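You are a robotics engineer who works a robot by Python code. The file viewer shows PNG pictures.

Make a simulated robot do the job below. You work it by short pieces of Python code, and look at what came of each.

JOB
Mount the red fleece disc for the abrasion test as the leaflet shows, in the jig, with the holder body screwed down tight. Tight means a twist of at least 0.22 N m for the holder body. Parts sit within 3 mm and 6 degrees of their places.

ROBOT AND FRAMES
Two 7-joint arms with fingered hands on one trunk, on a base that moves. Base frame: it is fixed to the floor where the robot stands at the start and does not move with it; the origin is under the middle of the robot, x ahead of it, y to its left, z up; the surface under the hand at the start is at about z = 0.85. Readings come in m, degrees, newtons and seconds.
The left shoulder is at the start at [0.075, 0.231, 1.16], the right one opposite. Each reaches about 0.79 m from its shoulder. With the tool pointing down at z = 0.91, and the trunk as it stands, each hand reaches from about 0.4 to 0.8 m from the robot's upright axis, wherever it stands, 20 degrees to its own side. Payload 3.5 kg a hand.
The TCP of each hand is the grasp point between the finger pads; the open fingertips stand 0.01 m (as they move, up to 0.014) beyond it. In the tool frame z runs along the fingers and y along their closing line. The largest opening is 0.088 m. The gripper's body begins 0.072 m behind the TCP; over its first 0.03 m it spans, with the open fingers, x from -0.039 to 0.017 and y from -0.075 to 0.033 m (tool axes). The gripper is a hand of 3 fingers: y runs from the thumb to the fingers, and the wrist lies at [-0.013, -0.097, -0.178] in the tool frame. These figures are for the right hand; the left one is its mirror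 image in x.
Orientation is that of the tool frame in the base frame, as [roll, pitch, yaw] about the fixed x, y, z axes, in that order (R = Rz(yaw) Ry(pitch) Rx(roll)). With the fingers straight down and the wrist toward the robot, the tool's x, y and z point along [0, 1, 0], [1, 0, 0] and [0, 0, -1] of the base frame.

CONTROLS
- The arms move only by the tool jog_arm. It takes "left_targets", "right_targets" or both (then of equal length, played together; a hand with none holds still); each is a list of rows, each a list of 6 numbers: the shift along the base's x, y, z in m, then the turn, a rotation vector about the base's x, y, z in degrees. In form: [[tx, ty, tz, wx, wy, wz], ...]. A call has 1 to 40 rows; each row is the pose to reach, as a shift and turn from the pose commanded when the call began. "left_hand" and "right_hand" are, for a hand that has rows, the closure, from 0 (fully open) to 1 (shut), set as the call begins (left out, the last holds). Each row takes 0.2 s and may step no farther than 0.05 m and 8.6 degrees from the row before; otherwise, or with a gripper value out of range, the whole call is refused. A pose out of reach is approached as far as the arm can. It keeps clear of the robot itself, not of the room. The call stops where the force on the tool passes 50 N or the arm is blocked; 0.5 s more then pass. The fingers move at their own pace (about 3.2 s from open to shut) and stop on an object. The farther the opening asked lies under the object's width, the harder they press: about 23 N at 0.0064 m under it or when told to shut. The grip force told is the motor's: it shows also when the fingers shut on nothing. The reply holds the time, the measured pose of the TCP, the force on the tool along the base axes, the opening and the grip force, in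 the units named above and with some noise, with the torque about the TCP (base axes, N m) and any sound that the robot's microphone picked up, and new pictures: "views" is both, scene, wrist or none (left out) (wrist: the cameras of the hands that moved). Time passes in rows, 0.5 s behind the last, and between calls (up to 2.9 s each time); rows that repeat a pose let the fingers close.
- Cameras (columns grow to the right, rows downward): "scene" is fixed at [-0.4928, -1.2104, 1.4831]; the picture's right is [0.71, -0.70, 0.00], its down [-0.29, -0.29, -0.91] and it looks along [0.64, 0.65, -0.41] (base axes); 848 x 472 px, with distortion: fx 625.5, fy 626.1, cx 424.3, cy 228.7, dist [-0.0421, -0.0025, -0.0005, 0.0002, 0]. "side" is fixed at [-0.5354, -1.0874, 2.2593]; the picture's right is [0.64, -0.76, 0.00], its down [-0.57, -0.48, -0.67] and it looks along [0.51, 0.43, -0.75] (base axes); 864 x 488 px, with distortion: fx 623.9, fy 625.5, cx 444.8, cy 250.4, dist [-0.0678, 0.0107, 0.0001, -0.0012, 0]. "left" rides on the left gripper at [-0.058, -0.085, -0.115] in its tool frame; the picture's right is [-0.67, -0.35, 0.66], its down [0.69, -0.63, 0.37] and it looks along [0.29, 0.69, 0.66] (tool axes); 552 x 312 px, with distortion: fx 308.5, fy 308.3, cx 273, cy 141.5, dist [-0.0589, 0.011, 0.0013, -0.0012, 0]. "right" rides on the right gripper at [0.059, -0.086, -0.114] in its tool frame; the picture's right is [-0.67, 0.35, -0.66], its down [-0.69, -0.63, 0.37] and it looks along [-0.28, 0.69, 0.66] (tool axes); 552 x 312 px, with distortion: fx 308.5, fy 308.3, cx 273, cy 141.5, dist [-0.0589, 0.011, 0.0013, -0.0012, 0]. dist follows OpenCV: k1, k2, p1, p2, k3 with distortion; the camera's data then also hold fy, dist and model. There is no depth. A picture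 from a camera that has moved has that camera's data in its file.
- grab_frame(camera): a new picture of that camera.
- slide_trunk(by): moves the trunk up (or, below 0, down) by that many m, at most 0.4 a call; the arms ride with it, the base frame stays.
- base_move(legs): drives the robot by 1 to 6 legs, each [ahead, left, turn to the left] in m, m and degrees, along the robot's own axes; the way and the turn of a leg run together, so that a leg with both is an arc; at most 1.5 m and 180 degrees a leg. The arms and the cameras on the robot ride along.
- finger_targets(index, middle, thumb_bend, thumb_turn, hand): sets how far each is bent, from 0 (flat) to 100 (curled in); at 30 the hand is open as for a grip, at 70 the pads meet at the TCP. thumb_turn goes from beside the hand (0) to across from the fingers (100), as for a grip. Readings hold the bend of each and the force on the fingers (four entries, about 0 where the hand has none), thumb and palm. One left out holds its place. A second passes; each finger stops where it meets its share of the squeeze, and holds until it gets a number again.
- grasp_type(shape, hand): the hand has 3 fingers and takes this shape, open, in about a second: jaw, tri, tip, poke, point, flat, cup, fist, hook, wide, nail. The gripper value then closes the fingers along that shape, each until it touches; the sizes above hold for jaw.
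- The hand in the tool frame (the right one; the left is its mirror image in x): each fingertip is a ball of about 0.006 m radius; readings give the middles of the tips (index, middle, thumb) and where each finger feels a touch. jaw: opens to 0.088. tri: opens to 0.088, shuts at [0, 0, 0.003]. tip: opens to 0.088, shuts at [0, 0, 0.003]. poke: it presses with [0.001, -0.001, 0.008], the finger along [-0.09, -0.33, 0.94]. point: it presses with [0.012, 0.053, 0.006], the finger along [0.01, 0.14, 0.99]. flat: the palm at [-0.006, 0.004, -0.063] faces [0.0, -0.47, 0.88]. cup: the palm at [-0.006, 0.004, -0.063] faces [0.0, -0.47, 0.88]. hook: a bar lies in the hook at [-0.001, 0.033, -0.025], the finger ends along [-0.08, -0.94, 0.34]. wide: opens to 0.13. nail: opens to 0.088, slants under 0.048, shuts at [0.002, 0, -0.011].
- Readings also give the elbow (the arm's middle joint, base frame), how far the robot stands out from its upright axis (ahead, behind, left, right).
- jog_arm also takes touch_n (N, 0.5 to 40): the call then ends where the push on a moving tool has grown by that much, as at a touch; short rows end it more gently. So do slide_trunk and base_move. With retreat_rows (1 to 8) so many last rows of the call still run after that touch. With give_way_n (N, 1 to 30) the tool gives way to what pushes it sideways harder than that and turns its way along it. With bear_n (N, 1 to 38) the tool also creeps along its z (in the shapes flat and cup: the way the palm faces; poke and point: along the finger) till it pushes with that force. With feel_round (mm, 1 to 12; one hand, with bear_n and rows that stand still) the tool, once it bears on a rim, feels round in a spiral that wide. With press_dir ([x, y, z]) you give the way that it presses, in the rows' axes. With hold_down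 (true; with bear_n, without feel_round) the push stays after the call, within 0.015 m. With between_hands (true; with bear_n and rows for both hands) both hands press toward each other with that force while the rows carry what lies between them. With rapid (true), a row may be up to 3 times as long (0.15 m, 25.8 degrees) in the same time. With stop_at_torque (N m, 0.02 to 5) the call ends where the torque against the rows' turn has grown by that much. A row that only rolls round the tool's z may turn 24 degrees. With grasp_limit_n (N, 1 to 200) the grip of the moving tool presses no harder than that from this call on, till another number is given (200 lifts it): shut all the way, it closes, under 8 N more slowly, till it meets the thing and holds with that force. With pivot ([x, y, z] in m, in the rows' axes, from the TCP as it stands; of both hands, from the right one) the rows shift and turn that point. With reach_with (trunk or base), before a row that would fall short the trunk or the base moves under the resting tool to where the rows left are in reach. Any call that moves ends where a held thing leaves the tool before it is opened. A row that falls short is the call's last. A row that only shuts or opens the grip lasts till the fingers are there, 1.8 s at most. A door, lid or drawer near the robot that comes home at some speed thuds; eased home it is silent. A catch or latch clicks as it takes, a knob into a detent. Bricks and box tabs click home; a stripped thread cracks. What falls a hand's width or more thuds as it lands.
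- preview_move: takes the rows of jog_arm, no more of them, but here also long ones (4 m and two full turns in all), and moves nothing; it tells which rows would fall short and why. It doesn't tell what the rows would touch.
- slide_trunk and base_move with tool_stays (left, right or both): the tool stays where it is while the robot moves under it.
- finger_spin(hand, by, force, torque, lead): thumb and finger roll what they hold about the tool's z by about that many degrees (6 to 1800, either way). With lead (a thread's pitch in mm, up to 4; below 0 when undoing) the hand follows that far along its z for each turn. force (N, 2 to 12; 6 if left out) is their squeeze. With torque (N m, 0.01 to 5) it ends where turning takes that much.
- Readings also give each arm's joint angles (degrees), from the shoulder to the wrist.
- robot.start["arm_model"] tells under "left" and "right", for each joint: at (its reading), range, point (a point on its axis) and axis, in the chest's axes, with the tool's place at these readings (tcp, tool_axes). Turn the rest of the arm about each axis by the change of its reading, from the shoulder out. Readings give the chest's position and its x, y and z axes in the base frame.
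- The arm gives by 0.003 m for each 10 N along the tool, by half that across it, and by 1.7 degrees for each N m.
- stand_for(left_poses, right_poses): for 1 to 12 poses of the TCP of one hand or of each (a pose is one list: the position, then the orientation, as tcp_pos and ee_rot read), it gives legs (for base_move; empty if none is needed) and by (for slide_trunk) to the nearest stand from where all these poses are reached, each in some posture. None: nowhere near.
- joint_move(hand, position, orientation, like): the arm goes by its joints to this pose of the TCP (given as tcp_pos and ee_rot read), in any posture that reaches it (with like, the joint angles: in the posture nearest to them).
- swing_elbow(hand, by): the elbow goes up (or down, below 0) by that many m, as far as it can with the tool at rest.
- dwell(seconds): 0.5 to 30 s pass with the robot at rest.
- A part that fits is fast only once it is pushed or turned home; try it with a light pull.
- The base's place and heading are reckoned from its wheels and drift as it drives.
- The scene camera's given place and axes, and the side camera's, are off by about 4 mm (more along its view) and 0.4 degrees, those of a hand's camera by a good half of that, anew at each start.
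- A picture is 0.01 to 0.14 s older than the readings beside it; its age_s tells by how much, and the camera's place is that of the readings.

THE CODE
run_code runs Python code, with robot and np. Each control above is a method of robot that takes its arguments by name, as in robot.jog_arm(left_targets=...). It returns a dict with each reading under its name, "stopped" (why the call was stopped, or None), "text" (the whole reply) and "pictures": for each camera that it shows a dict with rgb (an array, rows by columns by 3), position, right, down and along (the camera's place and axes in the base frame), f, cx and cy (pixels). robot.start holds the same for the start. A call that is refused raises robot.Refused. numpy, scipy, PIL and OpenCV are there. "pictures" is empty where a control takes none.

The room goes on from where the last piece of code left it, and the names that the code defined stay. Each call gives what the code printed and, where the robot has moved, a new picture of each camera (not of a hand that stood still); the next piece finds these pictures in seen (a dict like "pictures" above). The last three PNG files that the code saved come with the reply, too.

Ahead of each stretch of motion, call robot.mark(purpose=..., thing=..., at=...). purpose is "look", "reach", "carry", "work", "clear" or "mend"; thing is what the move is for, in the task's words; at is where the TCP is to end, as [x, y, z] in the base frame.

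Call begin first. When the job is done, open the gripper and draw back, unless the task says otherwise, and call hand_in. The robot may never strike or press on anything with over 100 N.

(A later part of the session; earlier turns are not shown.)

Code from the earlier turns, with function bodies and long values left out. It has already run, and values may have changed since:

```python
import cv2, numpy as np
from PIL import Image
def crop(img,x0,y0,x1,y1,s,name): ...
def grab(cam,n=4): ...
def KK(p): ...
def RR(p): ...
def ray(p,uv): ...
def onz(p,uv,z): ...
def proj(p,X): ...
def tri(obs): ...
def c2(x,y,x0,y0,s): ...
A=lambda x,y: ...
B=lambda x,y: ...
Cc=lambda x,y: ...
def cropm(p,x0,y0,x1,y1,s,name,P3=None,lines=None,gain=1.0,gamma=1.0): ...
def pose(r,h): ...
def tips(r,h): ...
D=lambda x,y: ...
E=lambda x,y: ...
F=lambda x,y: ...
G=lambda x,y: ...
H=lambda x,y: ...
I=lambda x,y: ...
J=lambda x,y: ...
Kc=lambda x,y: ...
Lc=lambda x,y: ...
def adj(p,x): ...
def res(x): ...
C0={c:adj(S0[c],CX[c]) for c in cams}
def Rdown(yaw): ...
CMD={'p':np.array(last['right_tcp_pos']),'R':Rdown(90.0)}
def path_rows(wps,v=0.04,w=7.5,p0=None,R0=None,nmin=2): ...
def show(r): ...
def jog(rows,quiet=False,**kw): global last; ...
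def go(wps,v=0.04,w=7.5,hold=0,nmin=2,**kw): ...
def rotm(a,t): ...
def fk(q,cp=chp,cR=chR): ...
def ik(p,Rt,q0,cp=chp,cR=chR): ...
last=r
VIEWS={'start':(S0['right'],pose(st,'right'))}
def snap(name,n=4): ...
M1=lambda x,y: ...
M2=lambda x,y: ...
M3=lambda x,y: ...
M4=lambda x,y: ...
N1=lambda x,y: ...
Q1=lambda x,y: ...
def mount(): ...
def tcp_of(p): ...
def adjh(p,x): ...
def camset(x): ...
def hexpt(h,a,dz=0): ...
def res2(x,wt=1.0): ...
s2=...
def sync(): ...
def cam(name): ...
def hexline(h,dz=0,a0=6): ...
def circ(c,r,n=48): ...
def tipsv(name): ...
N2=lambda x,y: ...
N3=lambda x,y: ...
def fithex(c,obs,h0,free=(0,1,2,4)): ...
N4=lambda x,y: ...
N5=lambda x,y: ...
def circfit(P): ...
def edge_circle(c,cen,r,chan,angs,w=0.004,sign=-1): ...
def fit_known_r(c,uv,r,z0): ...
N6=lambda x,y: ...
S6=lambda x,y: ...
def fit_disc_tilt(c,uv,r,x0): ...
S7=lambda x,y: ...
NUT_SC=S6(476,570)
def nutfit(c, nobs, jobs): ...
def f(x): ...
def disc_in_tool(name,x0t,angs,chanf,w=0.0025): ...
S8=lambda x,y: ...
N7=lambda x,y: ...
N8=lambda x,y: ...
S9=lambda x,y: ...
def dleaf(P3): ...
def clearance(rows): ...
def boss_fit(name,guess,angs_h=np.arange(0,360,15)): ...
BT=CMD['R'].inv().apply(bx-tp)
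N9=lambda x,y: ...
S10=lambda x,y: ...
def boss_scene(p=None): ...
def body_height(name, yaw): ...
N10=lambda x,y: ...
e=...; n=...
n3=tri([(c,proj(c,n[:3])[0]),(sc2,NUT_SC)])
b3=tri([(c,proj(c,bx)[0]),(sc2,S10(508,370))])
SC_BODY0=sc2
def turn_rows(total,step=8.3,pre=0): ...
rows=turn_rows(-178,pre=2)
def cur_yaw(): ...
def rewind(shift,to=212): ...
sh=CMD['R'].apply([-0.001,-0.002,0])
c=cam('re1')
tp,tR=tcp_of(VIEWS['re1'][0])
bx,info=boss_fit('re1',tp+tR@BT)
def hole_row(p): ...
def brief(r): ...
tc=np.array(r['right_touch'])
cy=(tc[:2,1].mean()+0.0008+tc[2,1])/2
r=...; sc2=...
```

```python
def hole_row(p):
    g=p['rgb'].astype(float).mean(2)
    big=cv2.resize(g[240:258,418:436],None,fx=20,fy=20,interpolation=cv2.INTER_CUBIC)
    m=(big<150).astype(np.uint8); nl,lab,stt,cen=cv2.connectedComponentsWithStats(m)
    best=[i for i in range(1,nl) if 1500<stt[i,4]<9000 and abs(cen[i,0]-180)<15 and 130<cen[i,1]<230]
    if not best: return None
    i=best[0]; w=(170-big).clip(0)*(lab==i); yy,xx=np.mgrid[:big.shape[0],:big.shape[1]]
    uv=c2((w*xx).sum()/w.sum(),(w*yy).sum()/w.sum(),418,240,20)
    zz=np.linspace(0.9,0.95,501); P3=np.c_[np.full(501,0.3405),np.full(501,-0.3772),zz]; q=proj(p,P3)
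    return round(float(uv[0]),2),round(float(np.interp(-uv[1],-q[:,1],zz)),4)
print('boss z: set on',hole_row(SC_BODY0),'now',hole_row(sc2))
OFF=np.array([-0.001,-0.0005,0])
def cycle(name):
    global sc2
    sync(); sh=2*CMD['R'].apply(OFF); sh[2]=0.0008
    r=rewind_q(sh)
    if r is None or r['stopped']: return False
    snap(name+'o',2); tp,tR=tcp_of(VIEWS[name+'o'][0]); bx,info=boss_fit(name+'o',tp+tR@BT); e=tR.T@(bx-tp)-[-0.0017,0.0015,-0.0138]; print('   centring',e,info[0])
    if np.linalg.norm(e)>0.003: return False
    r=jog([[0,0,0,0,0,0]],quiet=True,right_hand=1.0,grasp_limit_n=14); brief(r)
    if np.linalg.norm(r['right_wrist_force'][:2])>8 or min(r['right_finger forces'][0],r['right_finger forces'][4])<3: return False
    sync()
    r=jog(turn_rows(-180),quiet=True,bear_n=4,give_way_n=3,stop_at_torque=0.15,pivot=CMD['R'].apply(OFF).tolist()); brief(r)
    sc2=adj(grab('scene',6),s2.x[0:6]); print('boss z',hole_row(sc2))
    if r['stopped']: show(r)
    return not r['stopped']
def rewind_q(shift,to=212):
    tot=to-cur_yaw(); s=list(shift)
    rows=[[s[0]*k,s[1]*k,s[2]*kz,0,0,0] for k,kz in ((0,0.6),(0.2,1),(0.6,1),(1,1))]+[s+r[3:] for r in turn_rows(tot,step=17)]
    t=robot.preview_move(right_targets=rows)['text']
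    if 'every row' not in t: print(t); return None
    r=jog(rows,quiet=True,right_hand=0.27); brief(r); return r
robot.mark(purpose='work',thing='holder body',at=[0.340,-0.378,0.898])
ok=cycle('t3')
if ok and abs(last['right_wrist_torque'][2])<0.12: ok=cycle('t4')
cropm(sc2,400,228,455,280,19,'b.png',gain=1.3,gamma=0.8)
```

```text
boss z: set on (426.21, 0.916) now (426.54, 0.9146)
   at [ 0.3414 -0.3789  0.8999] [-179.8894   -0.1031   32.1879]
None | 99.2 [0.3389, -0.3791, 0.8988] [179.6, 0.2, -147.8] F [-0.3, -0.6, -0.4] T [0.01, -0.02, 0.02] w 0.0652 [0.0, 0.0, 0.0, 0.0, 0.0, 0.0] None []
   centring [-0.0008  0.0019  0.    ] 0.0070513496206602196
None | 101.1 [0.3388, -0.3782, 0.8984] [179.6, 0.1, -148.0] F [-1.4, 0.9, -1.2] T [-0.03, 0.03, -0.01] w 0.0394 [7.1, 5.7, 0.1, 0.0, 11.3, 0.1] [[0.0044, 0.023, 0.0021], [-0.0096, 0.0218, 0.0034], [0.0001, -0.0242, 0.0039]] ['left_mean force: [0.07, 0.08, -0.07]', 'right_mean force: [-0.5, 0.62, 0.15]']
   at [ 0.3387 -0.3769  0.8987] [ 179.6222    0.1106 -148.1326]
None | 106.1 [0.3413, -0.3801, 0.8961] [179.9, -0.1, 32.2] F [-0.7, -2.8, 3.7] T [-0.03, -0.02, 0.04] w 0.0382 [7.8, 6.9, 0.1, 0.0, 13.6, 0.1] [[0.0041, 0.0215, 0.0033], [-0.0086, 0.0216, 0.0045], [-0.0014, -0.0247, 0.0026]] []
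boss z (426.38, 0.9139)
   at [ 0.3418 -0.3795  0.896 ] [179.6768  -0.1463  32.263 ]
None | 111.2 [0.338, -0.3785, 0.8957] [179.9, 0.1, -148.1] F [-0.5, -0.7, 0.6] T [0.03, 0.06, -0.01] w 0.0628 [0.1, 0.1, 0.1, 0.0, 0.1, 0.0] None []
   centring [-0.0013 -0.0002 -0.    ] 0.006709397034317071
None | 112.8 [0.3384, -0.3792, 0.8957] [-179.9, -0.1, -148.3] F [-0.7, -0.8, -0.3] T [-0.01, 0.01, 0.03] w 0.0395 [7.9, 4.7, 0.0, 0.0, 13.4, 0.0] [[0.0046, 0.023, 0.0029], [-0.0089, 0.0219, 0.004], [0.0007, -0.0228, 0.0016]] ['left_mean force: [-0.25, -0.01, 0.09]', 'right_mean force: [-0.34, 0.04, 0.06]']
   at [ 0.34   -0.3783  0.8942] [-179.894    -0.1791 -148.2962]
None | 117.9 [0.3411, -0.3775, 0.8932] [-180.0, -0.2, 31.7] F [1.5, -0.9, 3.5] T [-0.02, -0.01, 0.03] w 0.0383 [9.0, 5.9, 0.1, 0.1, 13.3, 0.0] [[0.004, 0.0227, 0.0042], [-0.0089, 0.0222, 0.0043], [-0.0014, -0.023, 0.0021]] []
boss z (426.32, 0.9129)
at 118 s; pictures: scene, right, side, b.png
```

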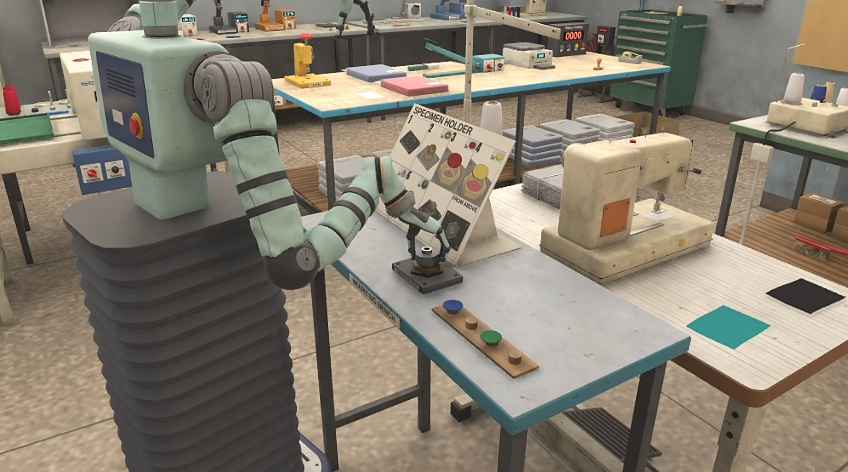

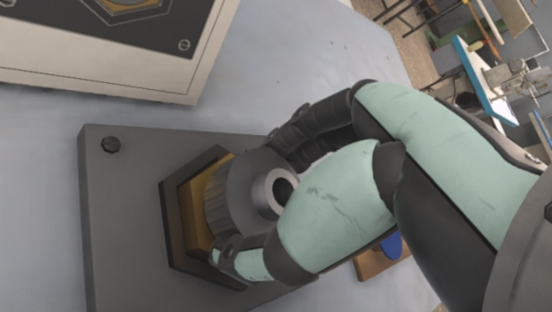

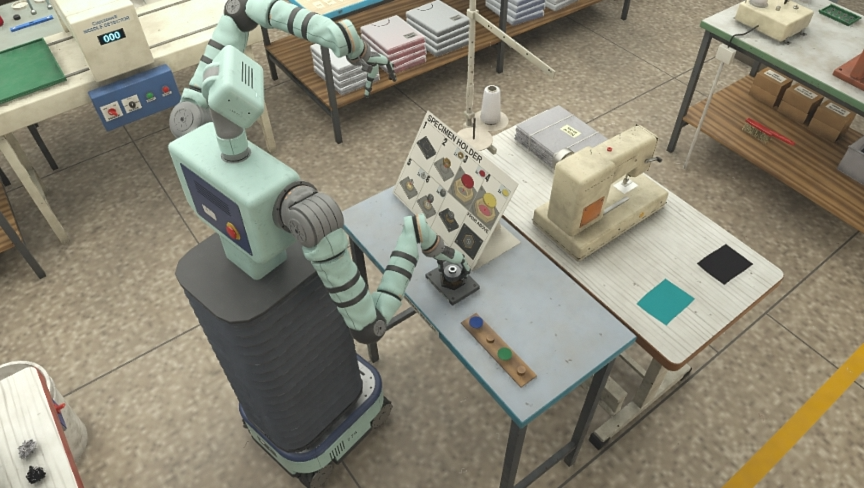

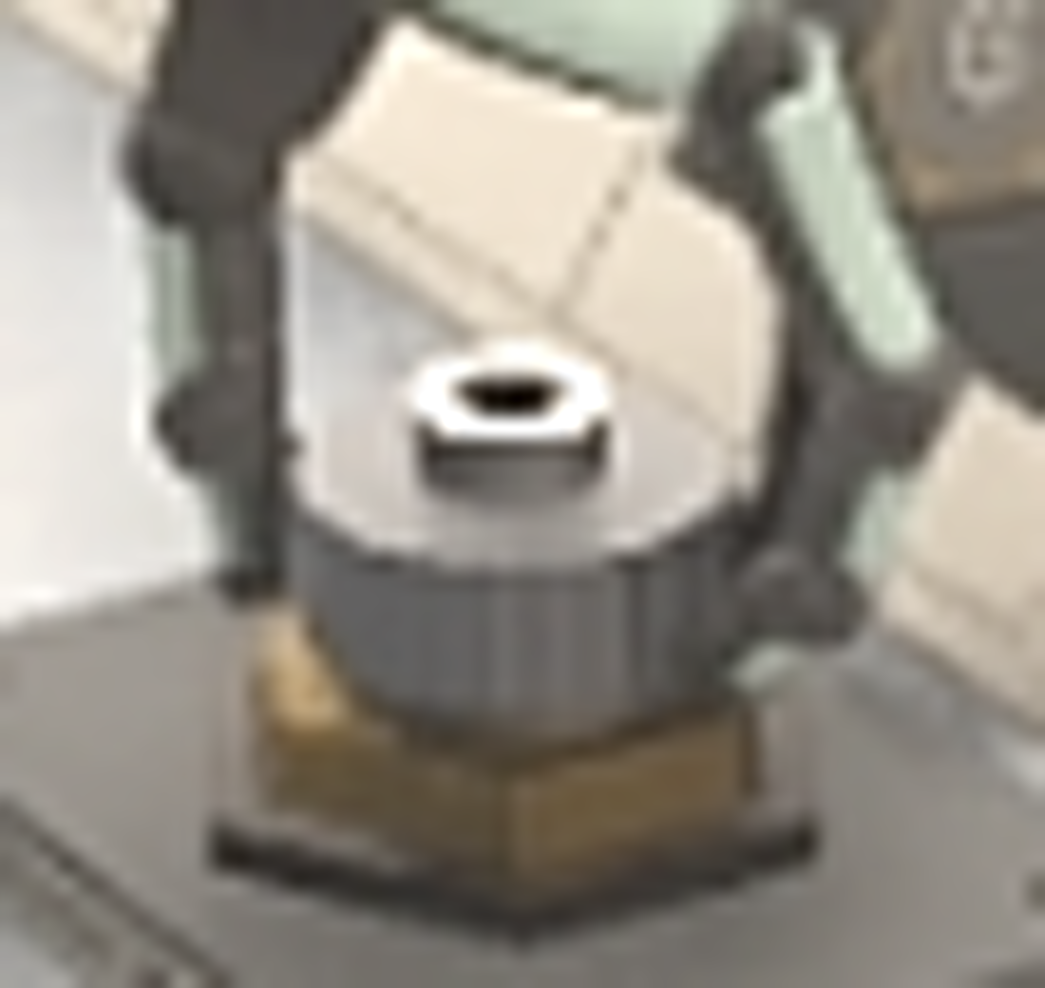

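```python
def cycle(name,dz=0.0025,tq=0.15):
    global sc2
    tp=sync(); sh=2*CMD['R'].apply(OFF)
    m=(tp+np.array(last['right_tcp_pos']))/2
    sh[:2]=0.5*sh[:2]+0.5*(np.array([0.339,-0.3783])-m[:2]); sh[2]=dz
    r=rewind_q(sh)
    if r is None or r['stopped']: return False
    snap(name+'o',2); tp,tR=tcp_of(VIEWS[name+'o'][0]); bx,info=boss_fit(name+'o',tp+tR@BT); e=tR.T@(bx-tp)-[-0.0017,0.0015,-0.0138]; print('   centring',e,info[0])
    if np.linalg.norm(e)>0.003 or abs(info[0]-0.007)>0.0003: return False
    r=jog([[0,0,0,0,0,0]],quiet=True,right_hand=1.0,grasp_limit_n=14); brief(r)
    if np.linalg.norm(r['right_wrist_force'][:2])>8 or min(r['right_finger forces'][0],r['right_finger forces'][4])<3: return False
    sync()
    r=jog(turn_rows(-180),quiet=True,bear_n=3,give_way_n=3,stop_at_torque=tq,pivot=CMD['R'].apply(OFF).tolist()); brief(r)
    sc2=adj(grab('scene',6),s2.x[0:6]); print('boss z',hole_row(sc2))
    if r['stopped']: show(r)
    return not r['stopped']
def rewind_q(shift,to=212):
    tot=to-cur_yaw(); s=list(shift)
    rows=[[s[0]*k,s[1]*k,z,0,0,0] for k,z in ((0,0.0005),(0.2,0.001),(0.6,(0.001+s[2])/2),(1,s[2]))]+[s+r[3:] for r in turn_rows(tot,step=17)]
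    t=robot.preview_move(right_targets=rows)['text']
    if 'every row' not in t: print(t); return None
    r=jog(rows,quiet=True,right_hand=0.27); brief(r); return r
robot.mark(purpose='work',thing='holder body',at=[0.340,-0.378,0.897])
ok=cycle('t5',dz=0.0068)
if ok and abs(last['right_wrist_torque'][2])<0.12: ok=cycle('t6',dz=0.002)
cropm(sc2,400,228,455,280,19,'b.png',gain=1.3,gamma=0.8)
```

```text
at [ 0.3417 -0.3777  0.8935] [-179.9723   -0.1796   31.6742]
None | 122.6 [0.3395, -0.378, 0.8974] [179.7, -0.1, -147.8] F [-0.7, -0.5, 0.3] T [0.01, 0.02, -0.03] w 0.0652 [0.0, 0.0, 0.0, 0.0, 0.0, 0.0] None []
   centring [-0.0002  0.0001  0.    ] 0.00693578407020189
None | 124.5 [0.3393, -0.3782, 0.8974] [179.6, -0.3, -147.8] F [0.0, -0.8, 0.0] T [0.0, 0.0, -0.02] w 0.0394 [7.5, 5.5, 0.0, 0.0, 13.9, 0.1] [[0.0042, 0.0234, 0.0029], [-0.0089, 0.0223, 0.0029], [-0.0004, -0.0243, 0.0022]] ['left_mean force: [-0.11, 0.17, 0.04]', 'right_mean force: [-0.16, -0.09, 0.22]']
   at [ 0.3406 -0.3796  0.8983] [ 179.6597   -0.1792 -147.8607]
None | 129.5 [0.3401, -0.3794, 0.8959] [179.9, -0.5, 32.0] F [0.6, 0.2, 3.4] T [-0.03, 0.0, 0.03] w 0.0389 [8.4, 6.2, 0.0, 0.0, 13.7, 0.0] [[0.0037, 0.022, 0.0034], [-0.0085, 0.0219, 0.0033], [0.0004, -0.0242, 0.0017]] []
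boss z (426.35, 0.9123)
   at [ 0.3418 -0.3798  0.8964] [179.9126  -0.4097  31.953 ]
None | 134.1 [0.339, -0.3773, 0.8972] [179.6, -0.1, -147.6] F [-0.2, -0.3, -0.8] T [0.01, 0.0, 0.0] w 0.0629 [0.0, 0.0, 0.1, 0.0, 0.1, 0.0] None []
   centring [ 0.0004 -0.0003  0.    ] 0.006937778671036388
None | 135.8 [0.3382, -0.3782, 0.8972] [179.8, -0.3, -147.9] F [-1.3, -0.5, -0.4] T [-0.05, -0.01, 0.02] w 0.0395 [7.5, 4.7, 0.0, 0.0, 13.1, 0.0] [[0.0035, 0.0231, 0.003], [-0.0086, 0.0221, 0.0032], [-0.0011, -0.0238, 0.0025]] ['left_mean force: [0.16, -0.05, -0.04]', 'right_mean force: [-0.14, -0.27, -0.08]']
   at [ 0.339  -0.3783  0.8976] [ 179.7094   -0.319  -147.9271]
None | 140.8 [0.3413, -0.3789, 0.8972] [179.8, -0.2, 32.0] F [-0.4, -0.3, 3.5] T [-0.01, 0.01, 0.06] w 0.0389 [9.1, 5.4, 0.1, 0.1, 13.6, 0.1] [[0.003, 0.0223, 0.0028], [-0.008, 0.0216, 0.0043], [-0.0014, -0.0236, 0.0026]] []
boss z (426.4, 0.9117)
at 141 s; pictures: scene, side, b.png
```

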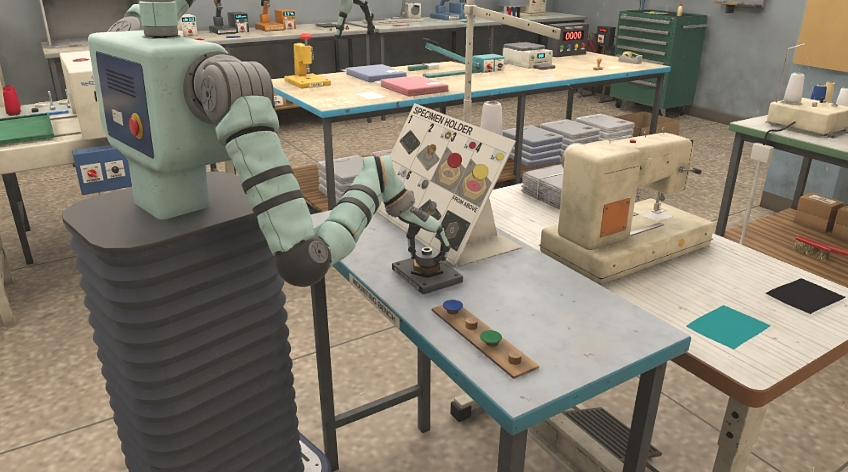

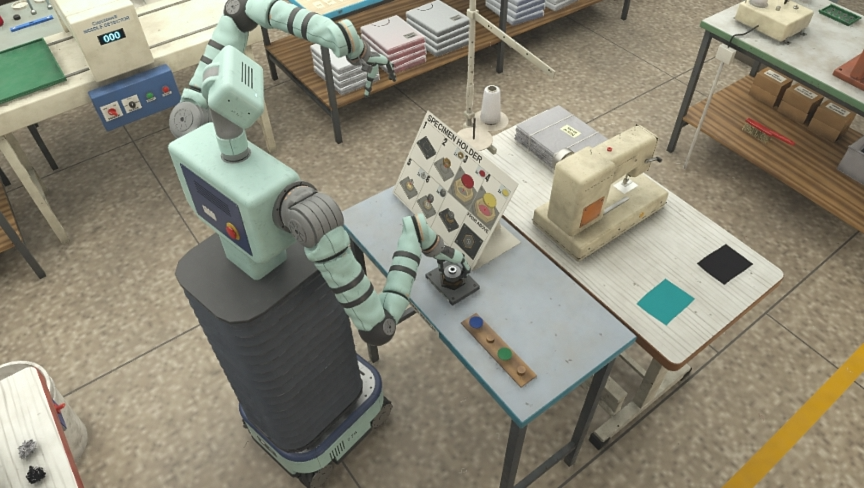

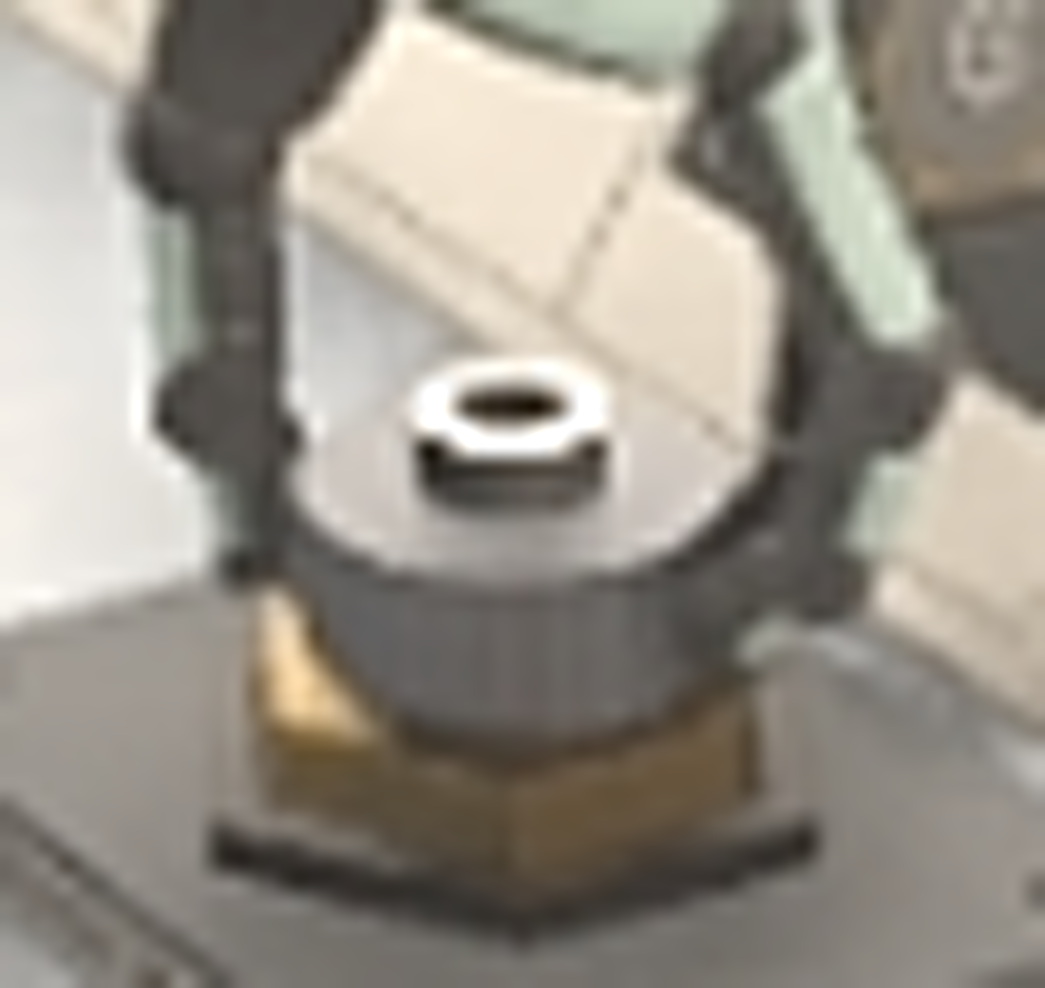

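```python
robot.mark(purpose='work',thing='holder body',at=[0.340,-0.378,0.896])
ok=cycle('t7',dz=0.0015)
if ok and abs(last['right_wrist_torque'][2])<0.10: ok=cycle('t8',dz=0.0015)
cropm(sc2,400,228,455,280,19,'b.png',gain=1.3,gamma=0.8)
snap('seat'); cropm(cam('seat'),130,110,330,300,5,'a.png',None,gain=1.4,gamma=0.8)
```

```text
at [ 0.3413 -0.378   0.8957] [179.7103  -0.3139  31.9856]
None | 145.4 [0.3397, -0.3796, 0.898] [179.9, 0.0, -148.0] F [0.6, 0.0, -0.5] T [-0.02, 0.01, 0.02] w 0.0645 [0.0, 0.1, 0.0, 0.0, 0.1, 0.1] None []
   centring [ 0.0009 -0.0004 -0.    ] 0.0069191056399811835
None | 147.1 [0.3394, -0.3789, 0.897] [179.9, -0.1, -148.0] F [-0.6, -0.5, 0.0] T [0.01, 0.03, 0.02] w 0.04 [8.4, 4.9, 0.0, 0.0, 13.4, 0.0] [[0.004, 0.0227, 0.0028], [-0.0089, 0.0215, 0.0025], [-0.0004, -0.0243, 0.0022]] ['left_mean force: [-0.09, -0.15, 0.25]', 'right_mean force: [-0.33, 0.21, 0.19]']
   at [ 0.3399 -0.3776  0.8971] [ 179.7793    0.0624 -148.0687]
stopped in row 6 (right hand): the torque grew by the amount asked; the commanded pose is now the measured one | 149.1 [0.341, -0.3785, 0.8951] [179.8, -0.2, 172.5] F [1.8, -0.8, 0.1] T [-0.05, 0.03, 0.08] w 0.0387 [9.1, 4.5, 0.1, 0.0, 13.8, 0.1] [[0.0039, 0.0217, 0.0029], [-0.0077, 0.0209, 0.0028], [0.0005, -0.0238, 0.0018]] []
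boss z None
stopped: stopped in row 6 (right hand): the torque grew by the amount asked; the commanded pose is now the measured one
   time: 149.1
   right_tcp_pos: [0.341, -0.3785, 0.8951]
   right_ee_rot: [179.8, -0.2, 172.5]
   right_wrist_force: [1.8, -0.8, 0.1]
   right_wrist_torque: [-0.05, 0.03, 0.08]
   right_width: 0.0387
   right_finger_force: 14.0
   right_shape: jaw
   right_bend: [52.0, 53.0, 54.0, 100.0]
   right_finger forces: [9.1, 4.5, 0.1, 0.0, 13.8, 0.1]
   right_fingertips: [[0.0042, 0.0253, 0.0031], [-0.0099, 0.0243, 0.0026], [0.0002, -0.0284, 0.002]]
   right_touch: [[0.0039, 0.0217, 0.0029], [-0.0077, 0.0209, 0.0028], [0.0005, -0.0238, 0.0018]]
   right_joint angles: [12.4, 77.4, -34.6, 96.2, 132.9, -67.2, -65.5]
   right_elbow: [0.0815, -0.5277, 1.1944]
   right joints allow a turn about the tool's z of: [40.0, -190.0]
   trunk travel left (down, up): [-0.343, 0.112]
   chest position: [-0.0163, -0.0023, 1.2678]
   stopped in row 6 (right hand): the torque grew by the amount asked; the commanded pose is now the measured one
at 149 s; pictures: scene, right, side, b.png, a.png
```

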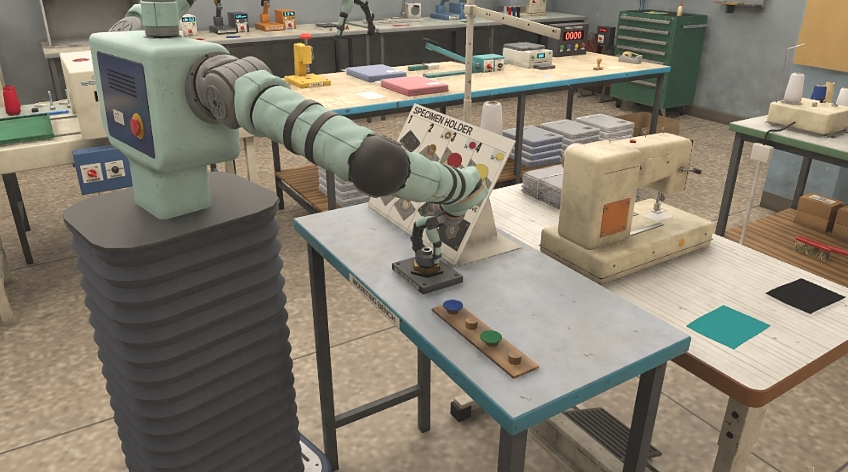

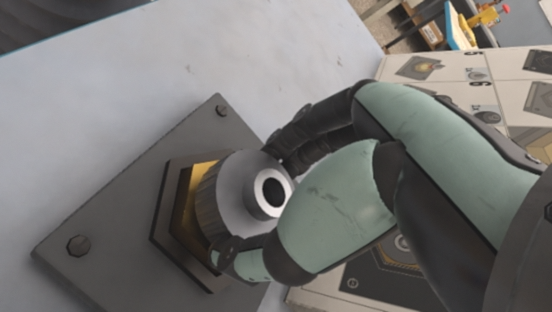

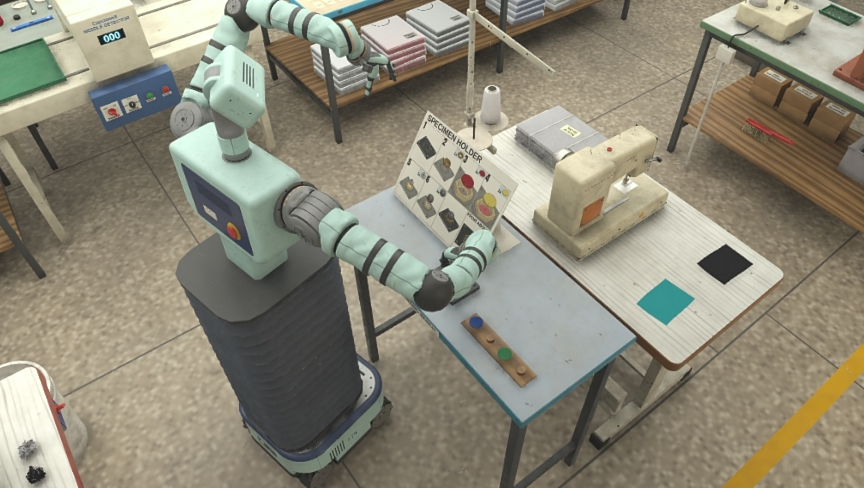

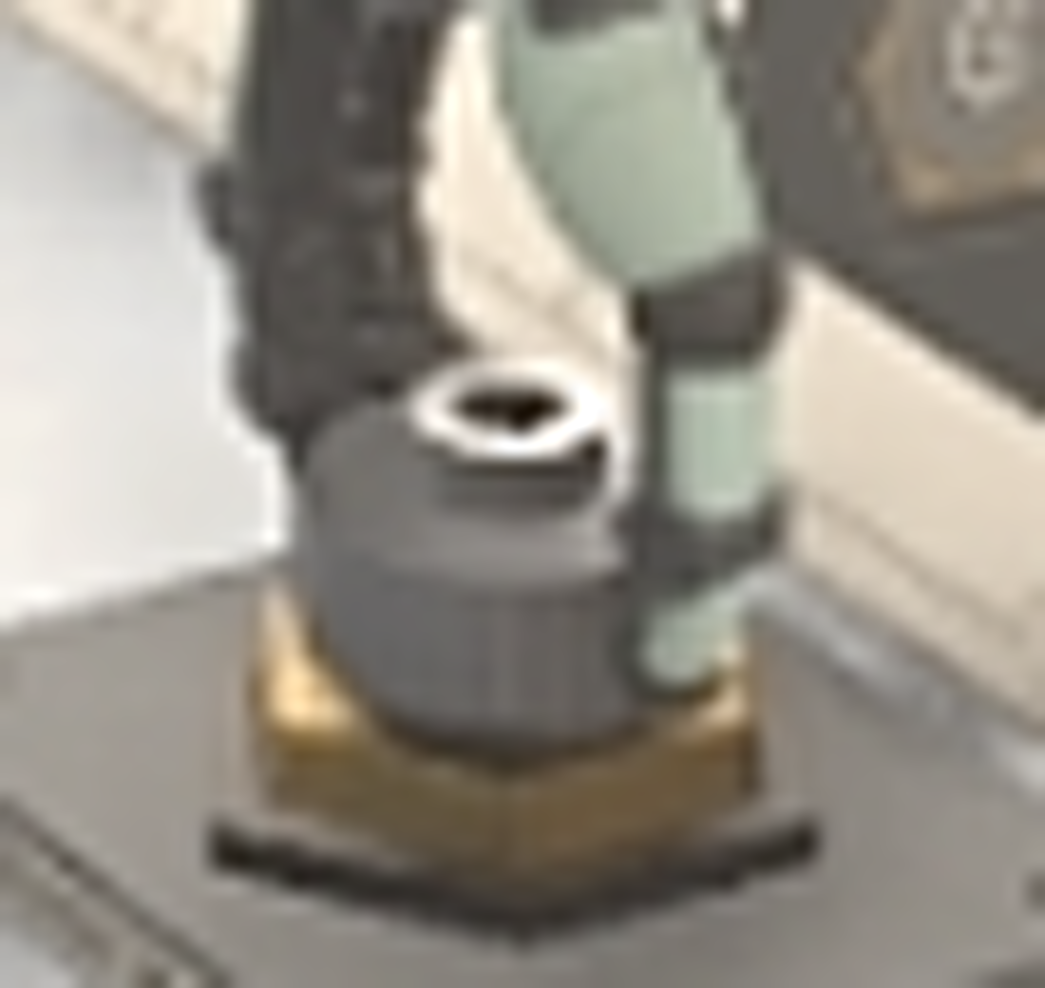

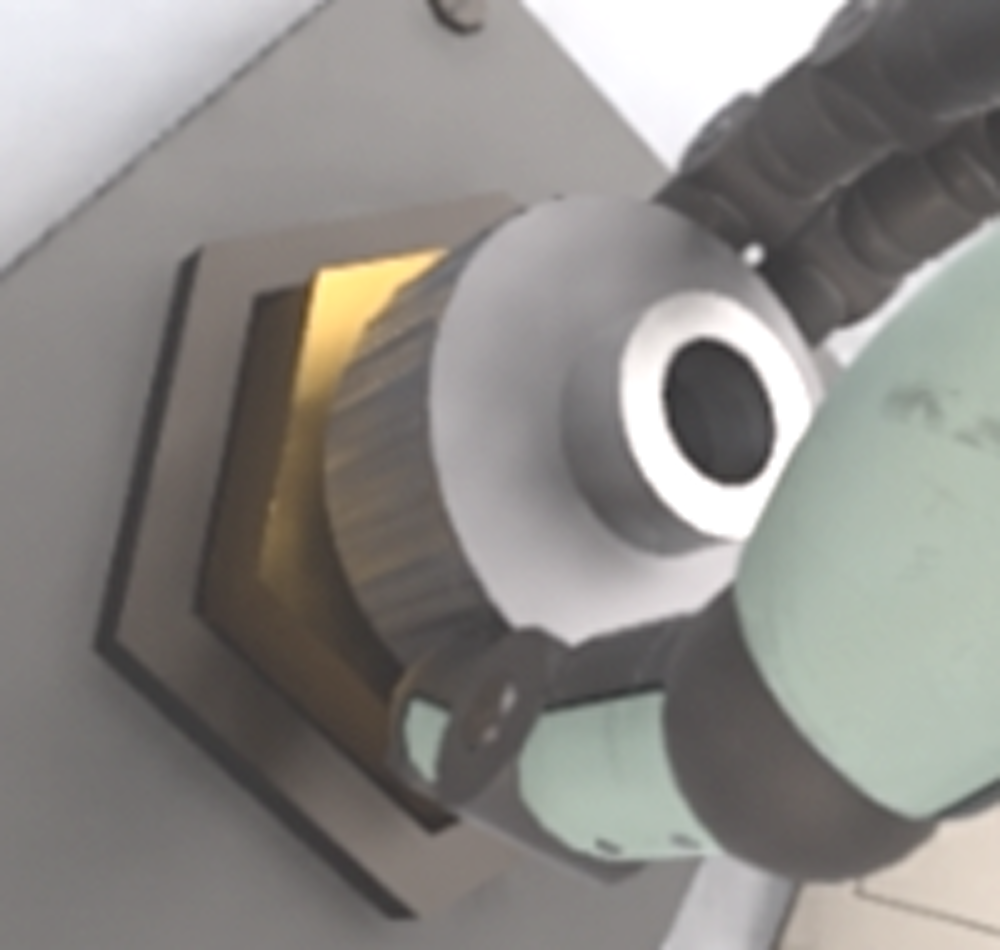

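```python
sync()
robot.mark(purpose='work',thing='holder body',at=[0.341,-0.378,0.895])
rows=[[0,0,0,0,0,-2.0*(i+1)] for i in range(20)]
print(robot.preview_move(right_targets=rows)['text'].split('\n')[0])
r=jog(rows,bear_n=3,stop_at_torque=0.26,pivot=CMD['R'].apply(OFF).tolist(),grasp_limit_n=18)
sync()
snap('tight'); cropm(cam('tight'),130,110,330,300,5,'a.png',None,gain=1.4,gamma=0.8)
sc2=adj(grab('scene',6),s2.x[0:6]); cropm(sc2,400,228,455,280,19,'b.png',gain=1.3,gamma=0.8)
```

```text
at [ 0.3407 -0.3776  0.8957] [179.803   -0.2469 172.3373]
every row is in reach
stopped: stopped in row 13 (right hand): the torque grew by the amount asked; the commanded pose is now the measured one
   time: 154.6
   right_tcp_pos: [0.3401, -0.3776, 0.8949]
   right_ee_rot: [179.7, -0.2, 149.6]
   right_wrist_force: [3.0, -2.2, -0.3]
   right_wrist_torque: [0.05, -0.01, 0.3]
   right_width: 0.0365
   right_finger_force: 17.9
   right_shape: jaw
   right_bend: [53.0, 54.0, 58.0, 100.0]
   right_finger forces: [11.5, 5.4, 0.0, 0.1, 18.6, 0.1]
   right_fingertips: [[0.0054, 0.0245, 0.0033], [-0.009, 0.0238, 0.0035], [0.0002, -0.0284, 0.002]]
   right_touch: [[0.0057, 0.0222, 0.0032], [-0.0074, 0.0209, 0.0028], [0.0, -0.0244, 0.0019]]
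   right_joint angles: [4.9, 82.2, -33.0, 104.2, 122.0, -44.2, -50.6]
   right_elbow: [0.0577, -0.5348, 1.2094]
   right joints allow a turn about the tool's z of: [20.0, -210.0]
   trunk travel left (down, up): [-0.343, 0.112]
   chest position: [-0.0174, -0.0028, 1.2674]
   stopped in row 13 (right hand): the torque grew by the amount asked; the commanded pose is now the measured one
   cmd [ 0.3401 -0.3776  0.8949] [179.7  -0.2 149.6]
   at [ 0.3412 -0.3784  0.8955] [179.5823  -0.236  149.6246]
at 155 s; pictures: scene, right, side, a.png, b.png
```

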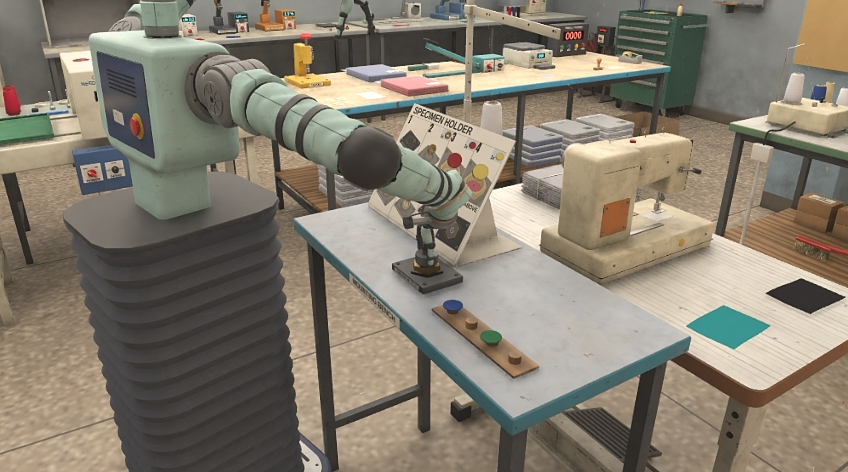

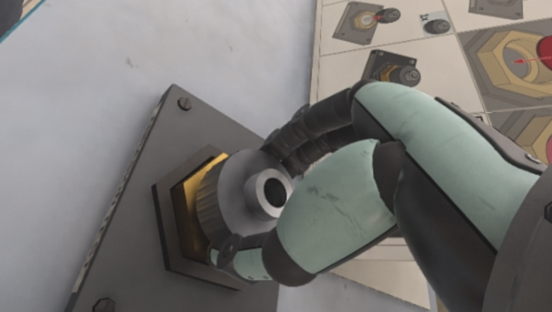

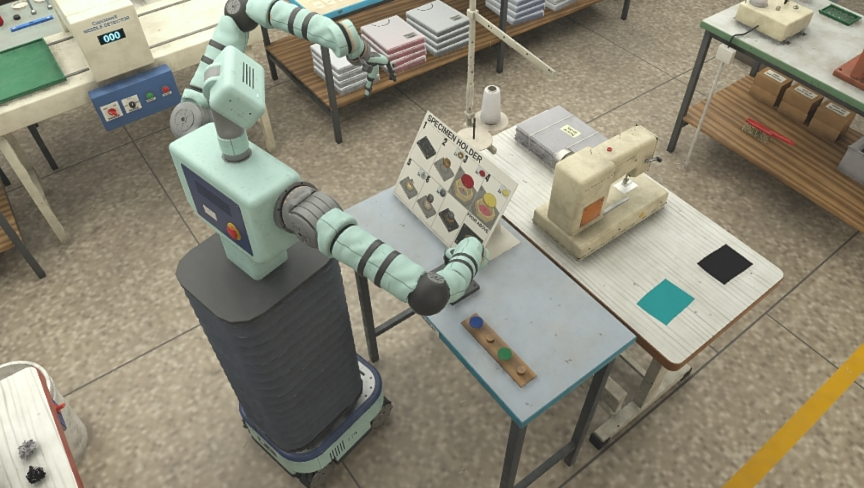

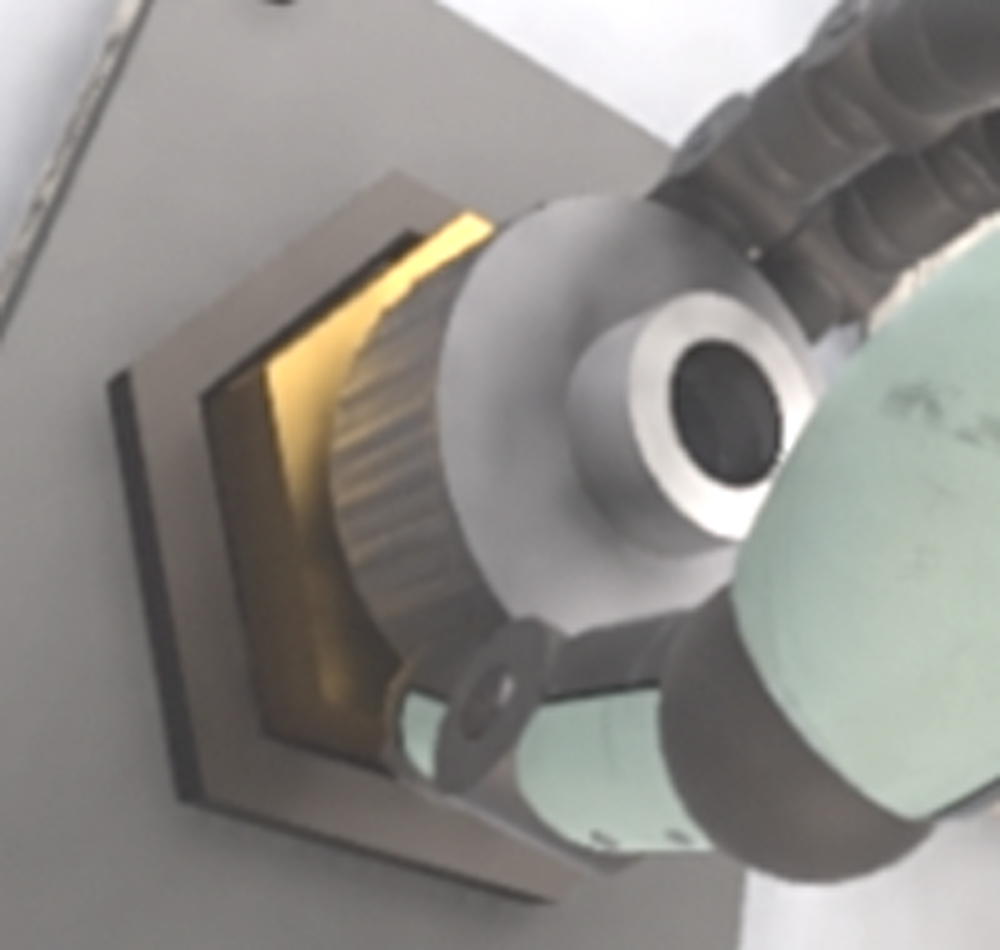

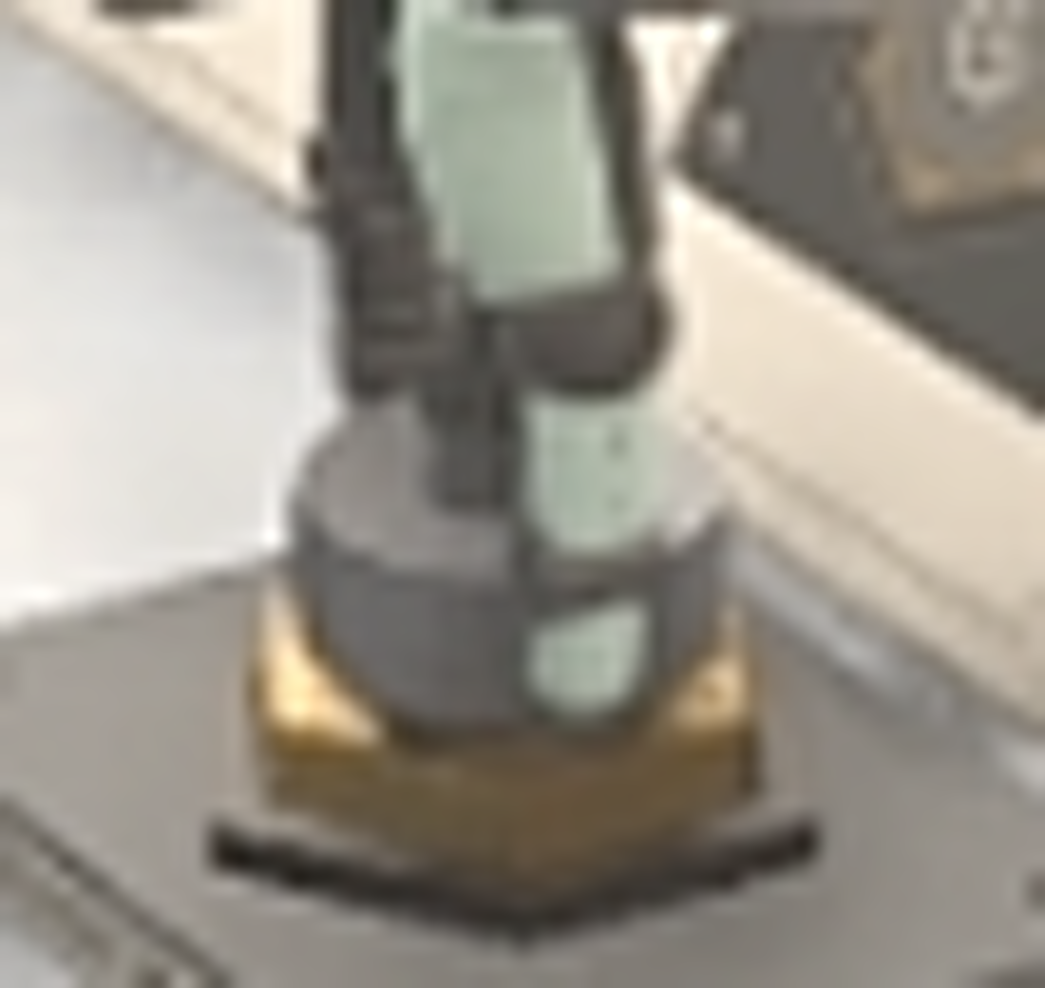

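```python
tp=sync()
wps=[([tp[0],tp[1],0.945],149.6),([0.335,-0.44,1.02],140)]
rows=np.r_[np.zeros((2,6)),path_rows(wps,v=0.028)]
print(clearance(rows)); t=robot.preview_move(right_targets=rows.tolist())['text']; print(t)
if 'every row' in t:
    robot.mark(purpose='clear',thing='holder body',at=[0.335,-0.44,1.02])
    jog(rows,right_hand=0.0)
    snap('end'); sync()
    sc2=adj(grab('scene',8),s2.x[0:6]); print('boss z',hole_row(sc2))
    cropm(sc2,400,228,455,280,19,'b.png',None,[hexline(np.r_[n3[0],0.0302,0.0],0,47)],gain=1.3,gamma=0.8)
    cropm(cam('end'),0,60,260,312,4,'a.png',gain=1.3,gamma=0.85)
    a0=cropm(C0['scene'],320,150,560,390,3,None); a1=cropm(sc2,320,150,560,390,3,None); Image.fromarray(np.hstack([a0,a1])).save('c.png')
```

```text
at [ 0.3412 -0.3784  0.8955] [179.5823  -0.236  149.6246]
[0.068 0.056 0.086 0.067 0.09  0.078 0.1   0.149 0.191]
every row is in reach
right fingertips at the last pose, as now bent (base frame): [[0.346, -0.417, 1.017], [0.356, -0.427, 1.017], [0.315, -0.461, 1.018]]
stopped: None
   time: 158.1
   right_tcp_pos: [0.3353, -0.4406, 1.0202]
   right_ee_rot: [-179.9, 0.0, 139.6]
   right_wrist_force: [0.4, 0.7, -0.5]
   right_wrist_torque: [0.0, 0.03, 0.01]
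   right_width: 0.0852
   right_finger_force: 0.1
   right_shape: jaw
   right_bend: [31.0, 30.0, 18.0, 99.0]
   right_finger forces: [0.0, 0.0, 0.1, 0.0, 0.0, 0.1]
   right_fingertips: [[0.0049, 0.0477, 0.0025], [-0.0083, 0.0506, 0.0027], [0.0004, -0.0503, 0.0014]]
   right_joint angles: [-2.0, 113.4, -30.2, 109.1, 163.7, -37.3, -70.4]
   right_elbow: [0.0493, -0.5227, 1.3697]
   right joints allow a turn about the tool's z of: [60.0, -220.0]
   trunk travel left (down, up): [-0.343, 0.112]
   chest position: [-0.0182, -0.0026, 1.2678]
   cmd [ 0.335 -0.44   1.02 ] [180.   0. 140.]
   at [ 0.3359 -0.44    1.0197] [-179.9127   -0.1152  139.5148]
boss z (426.42, 0.9116)
at 158 s; pictures: scene, right, side, b.png, a.png, c.png
```

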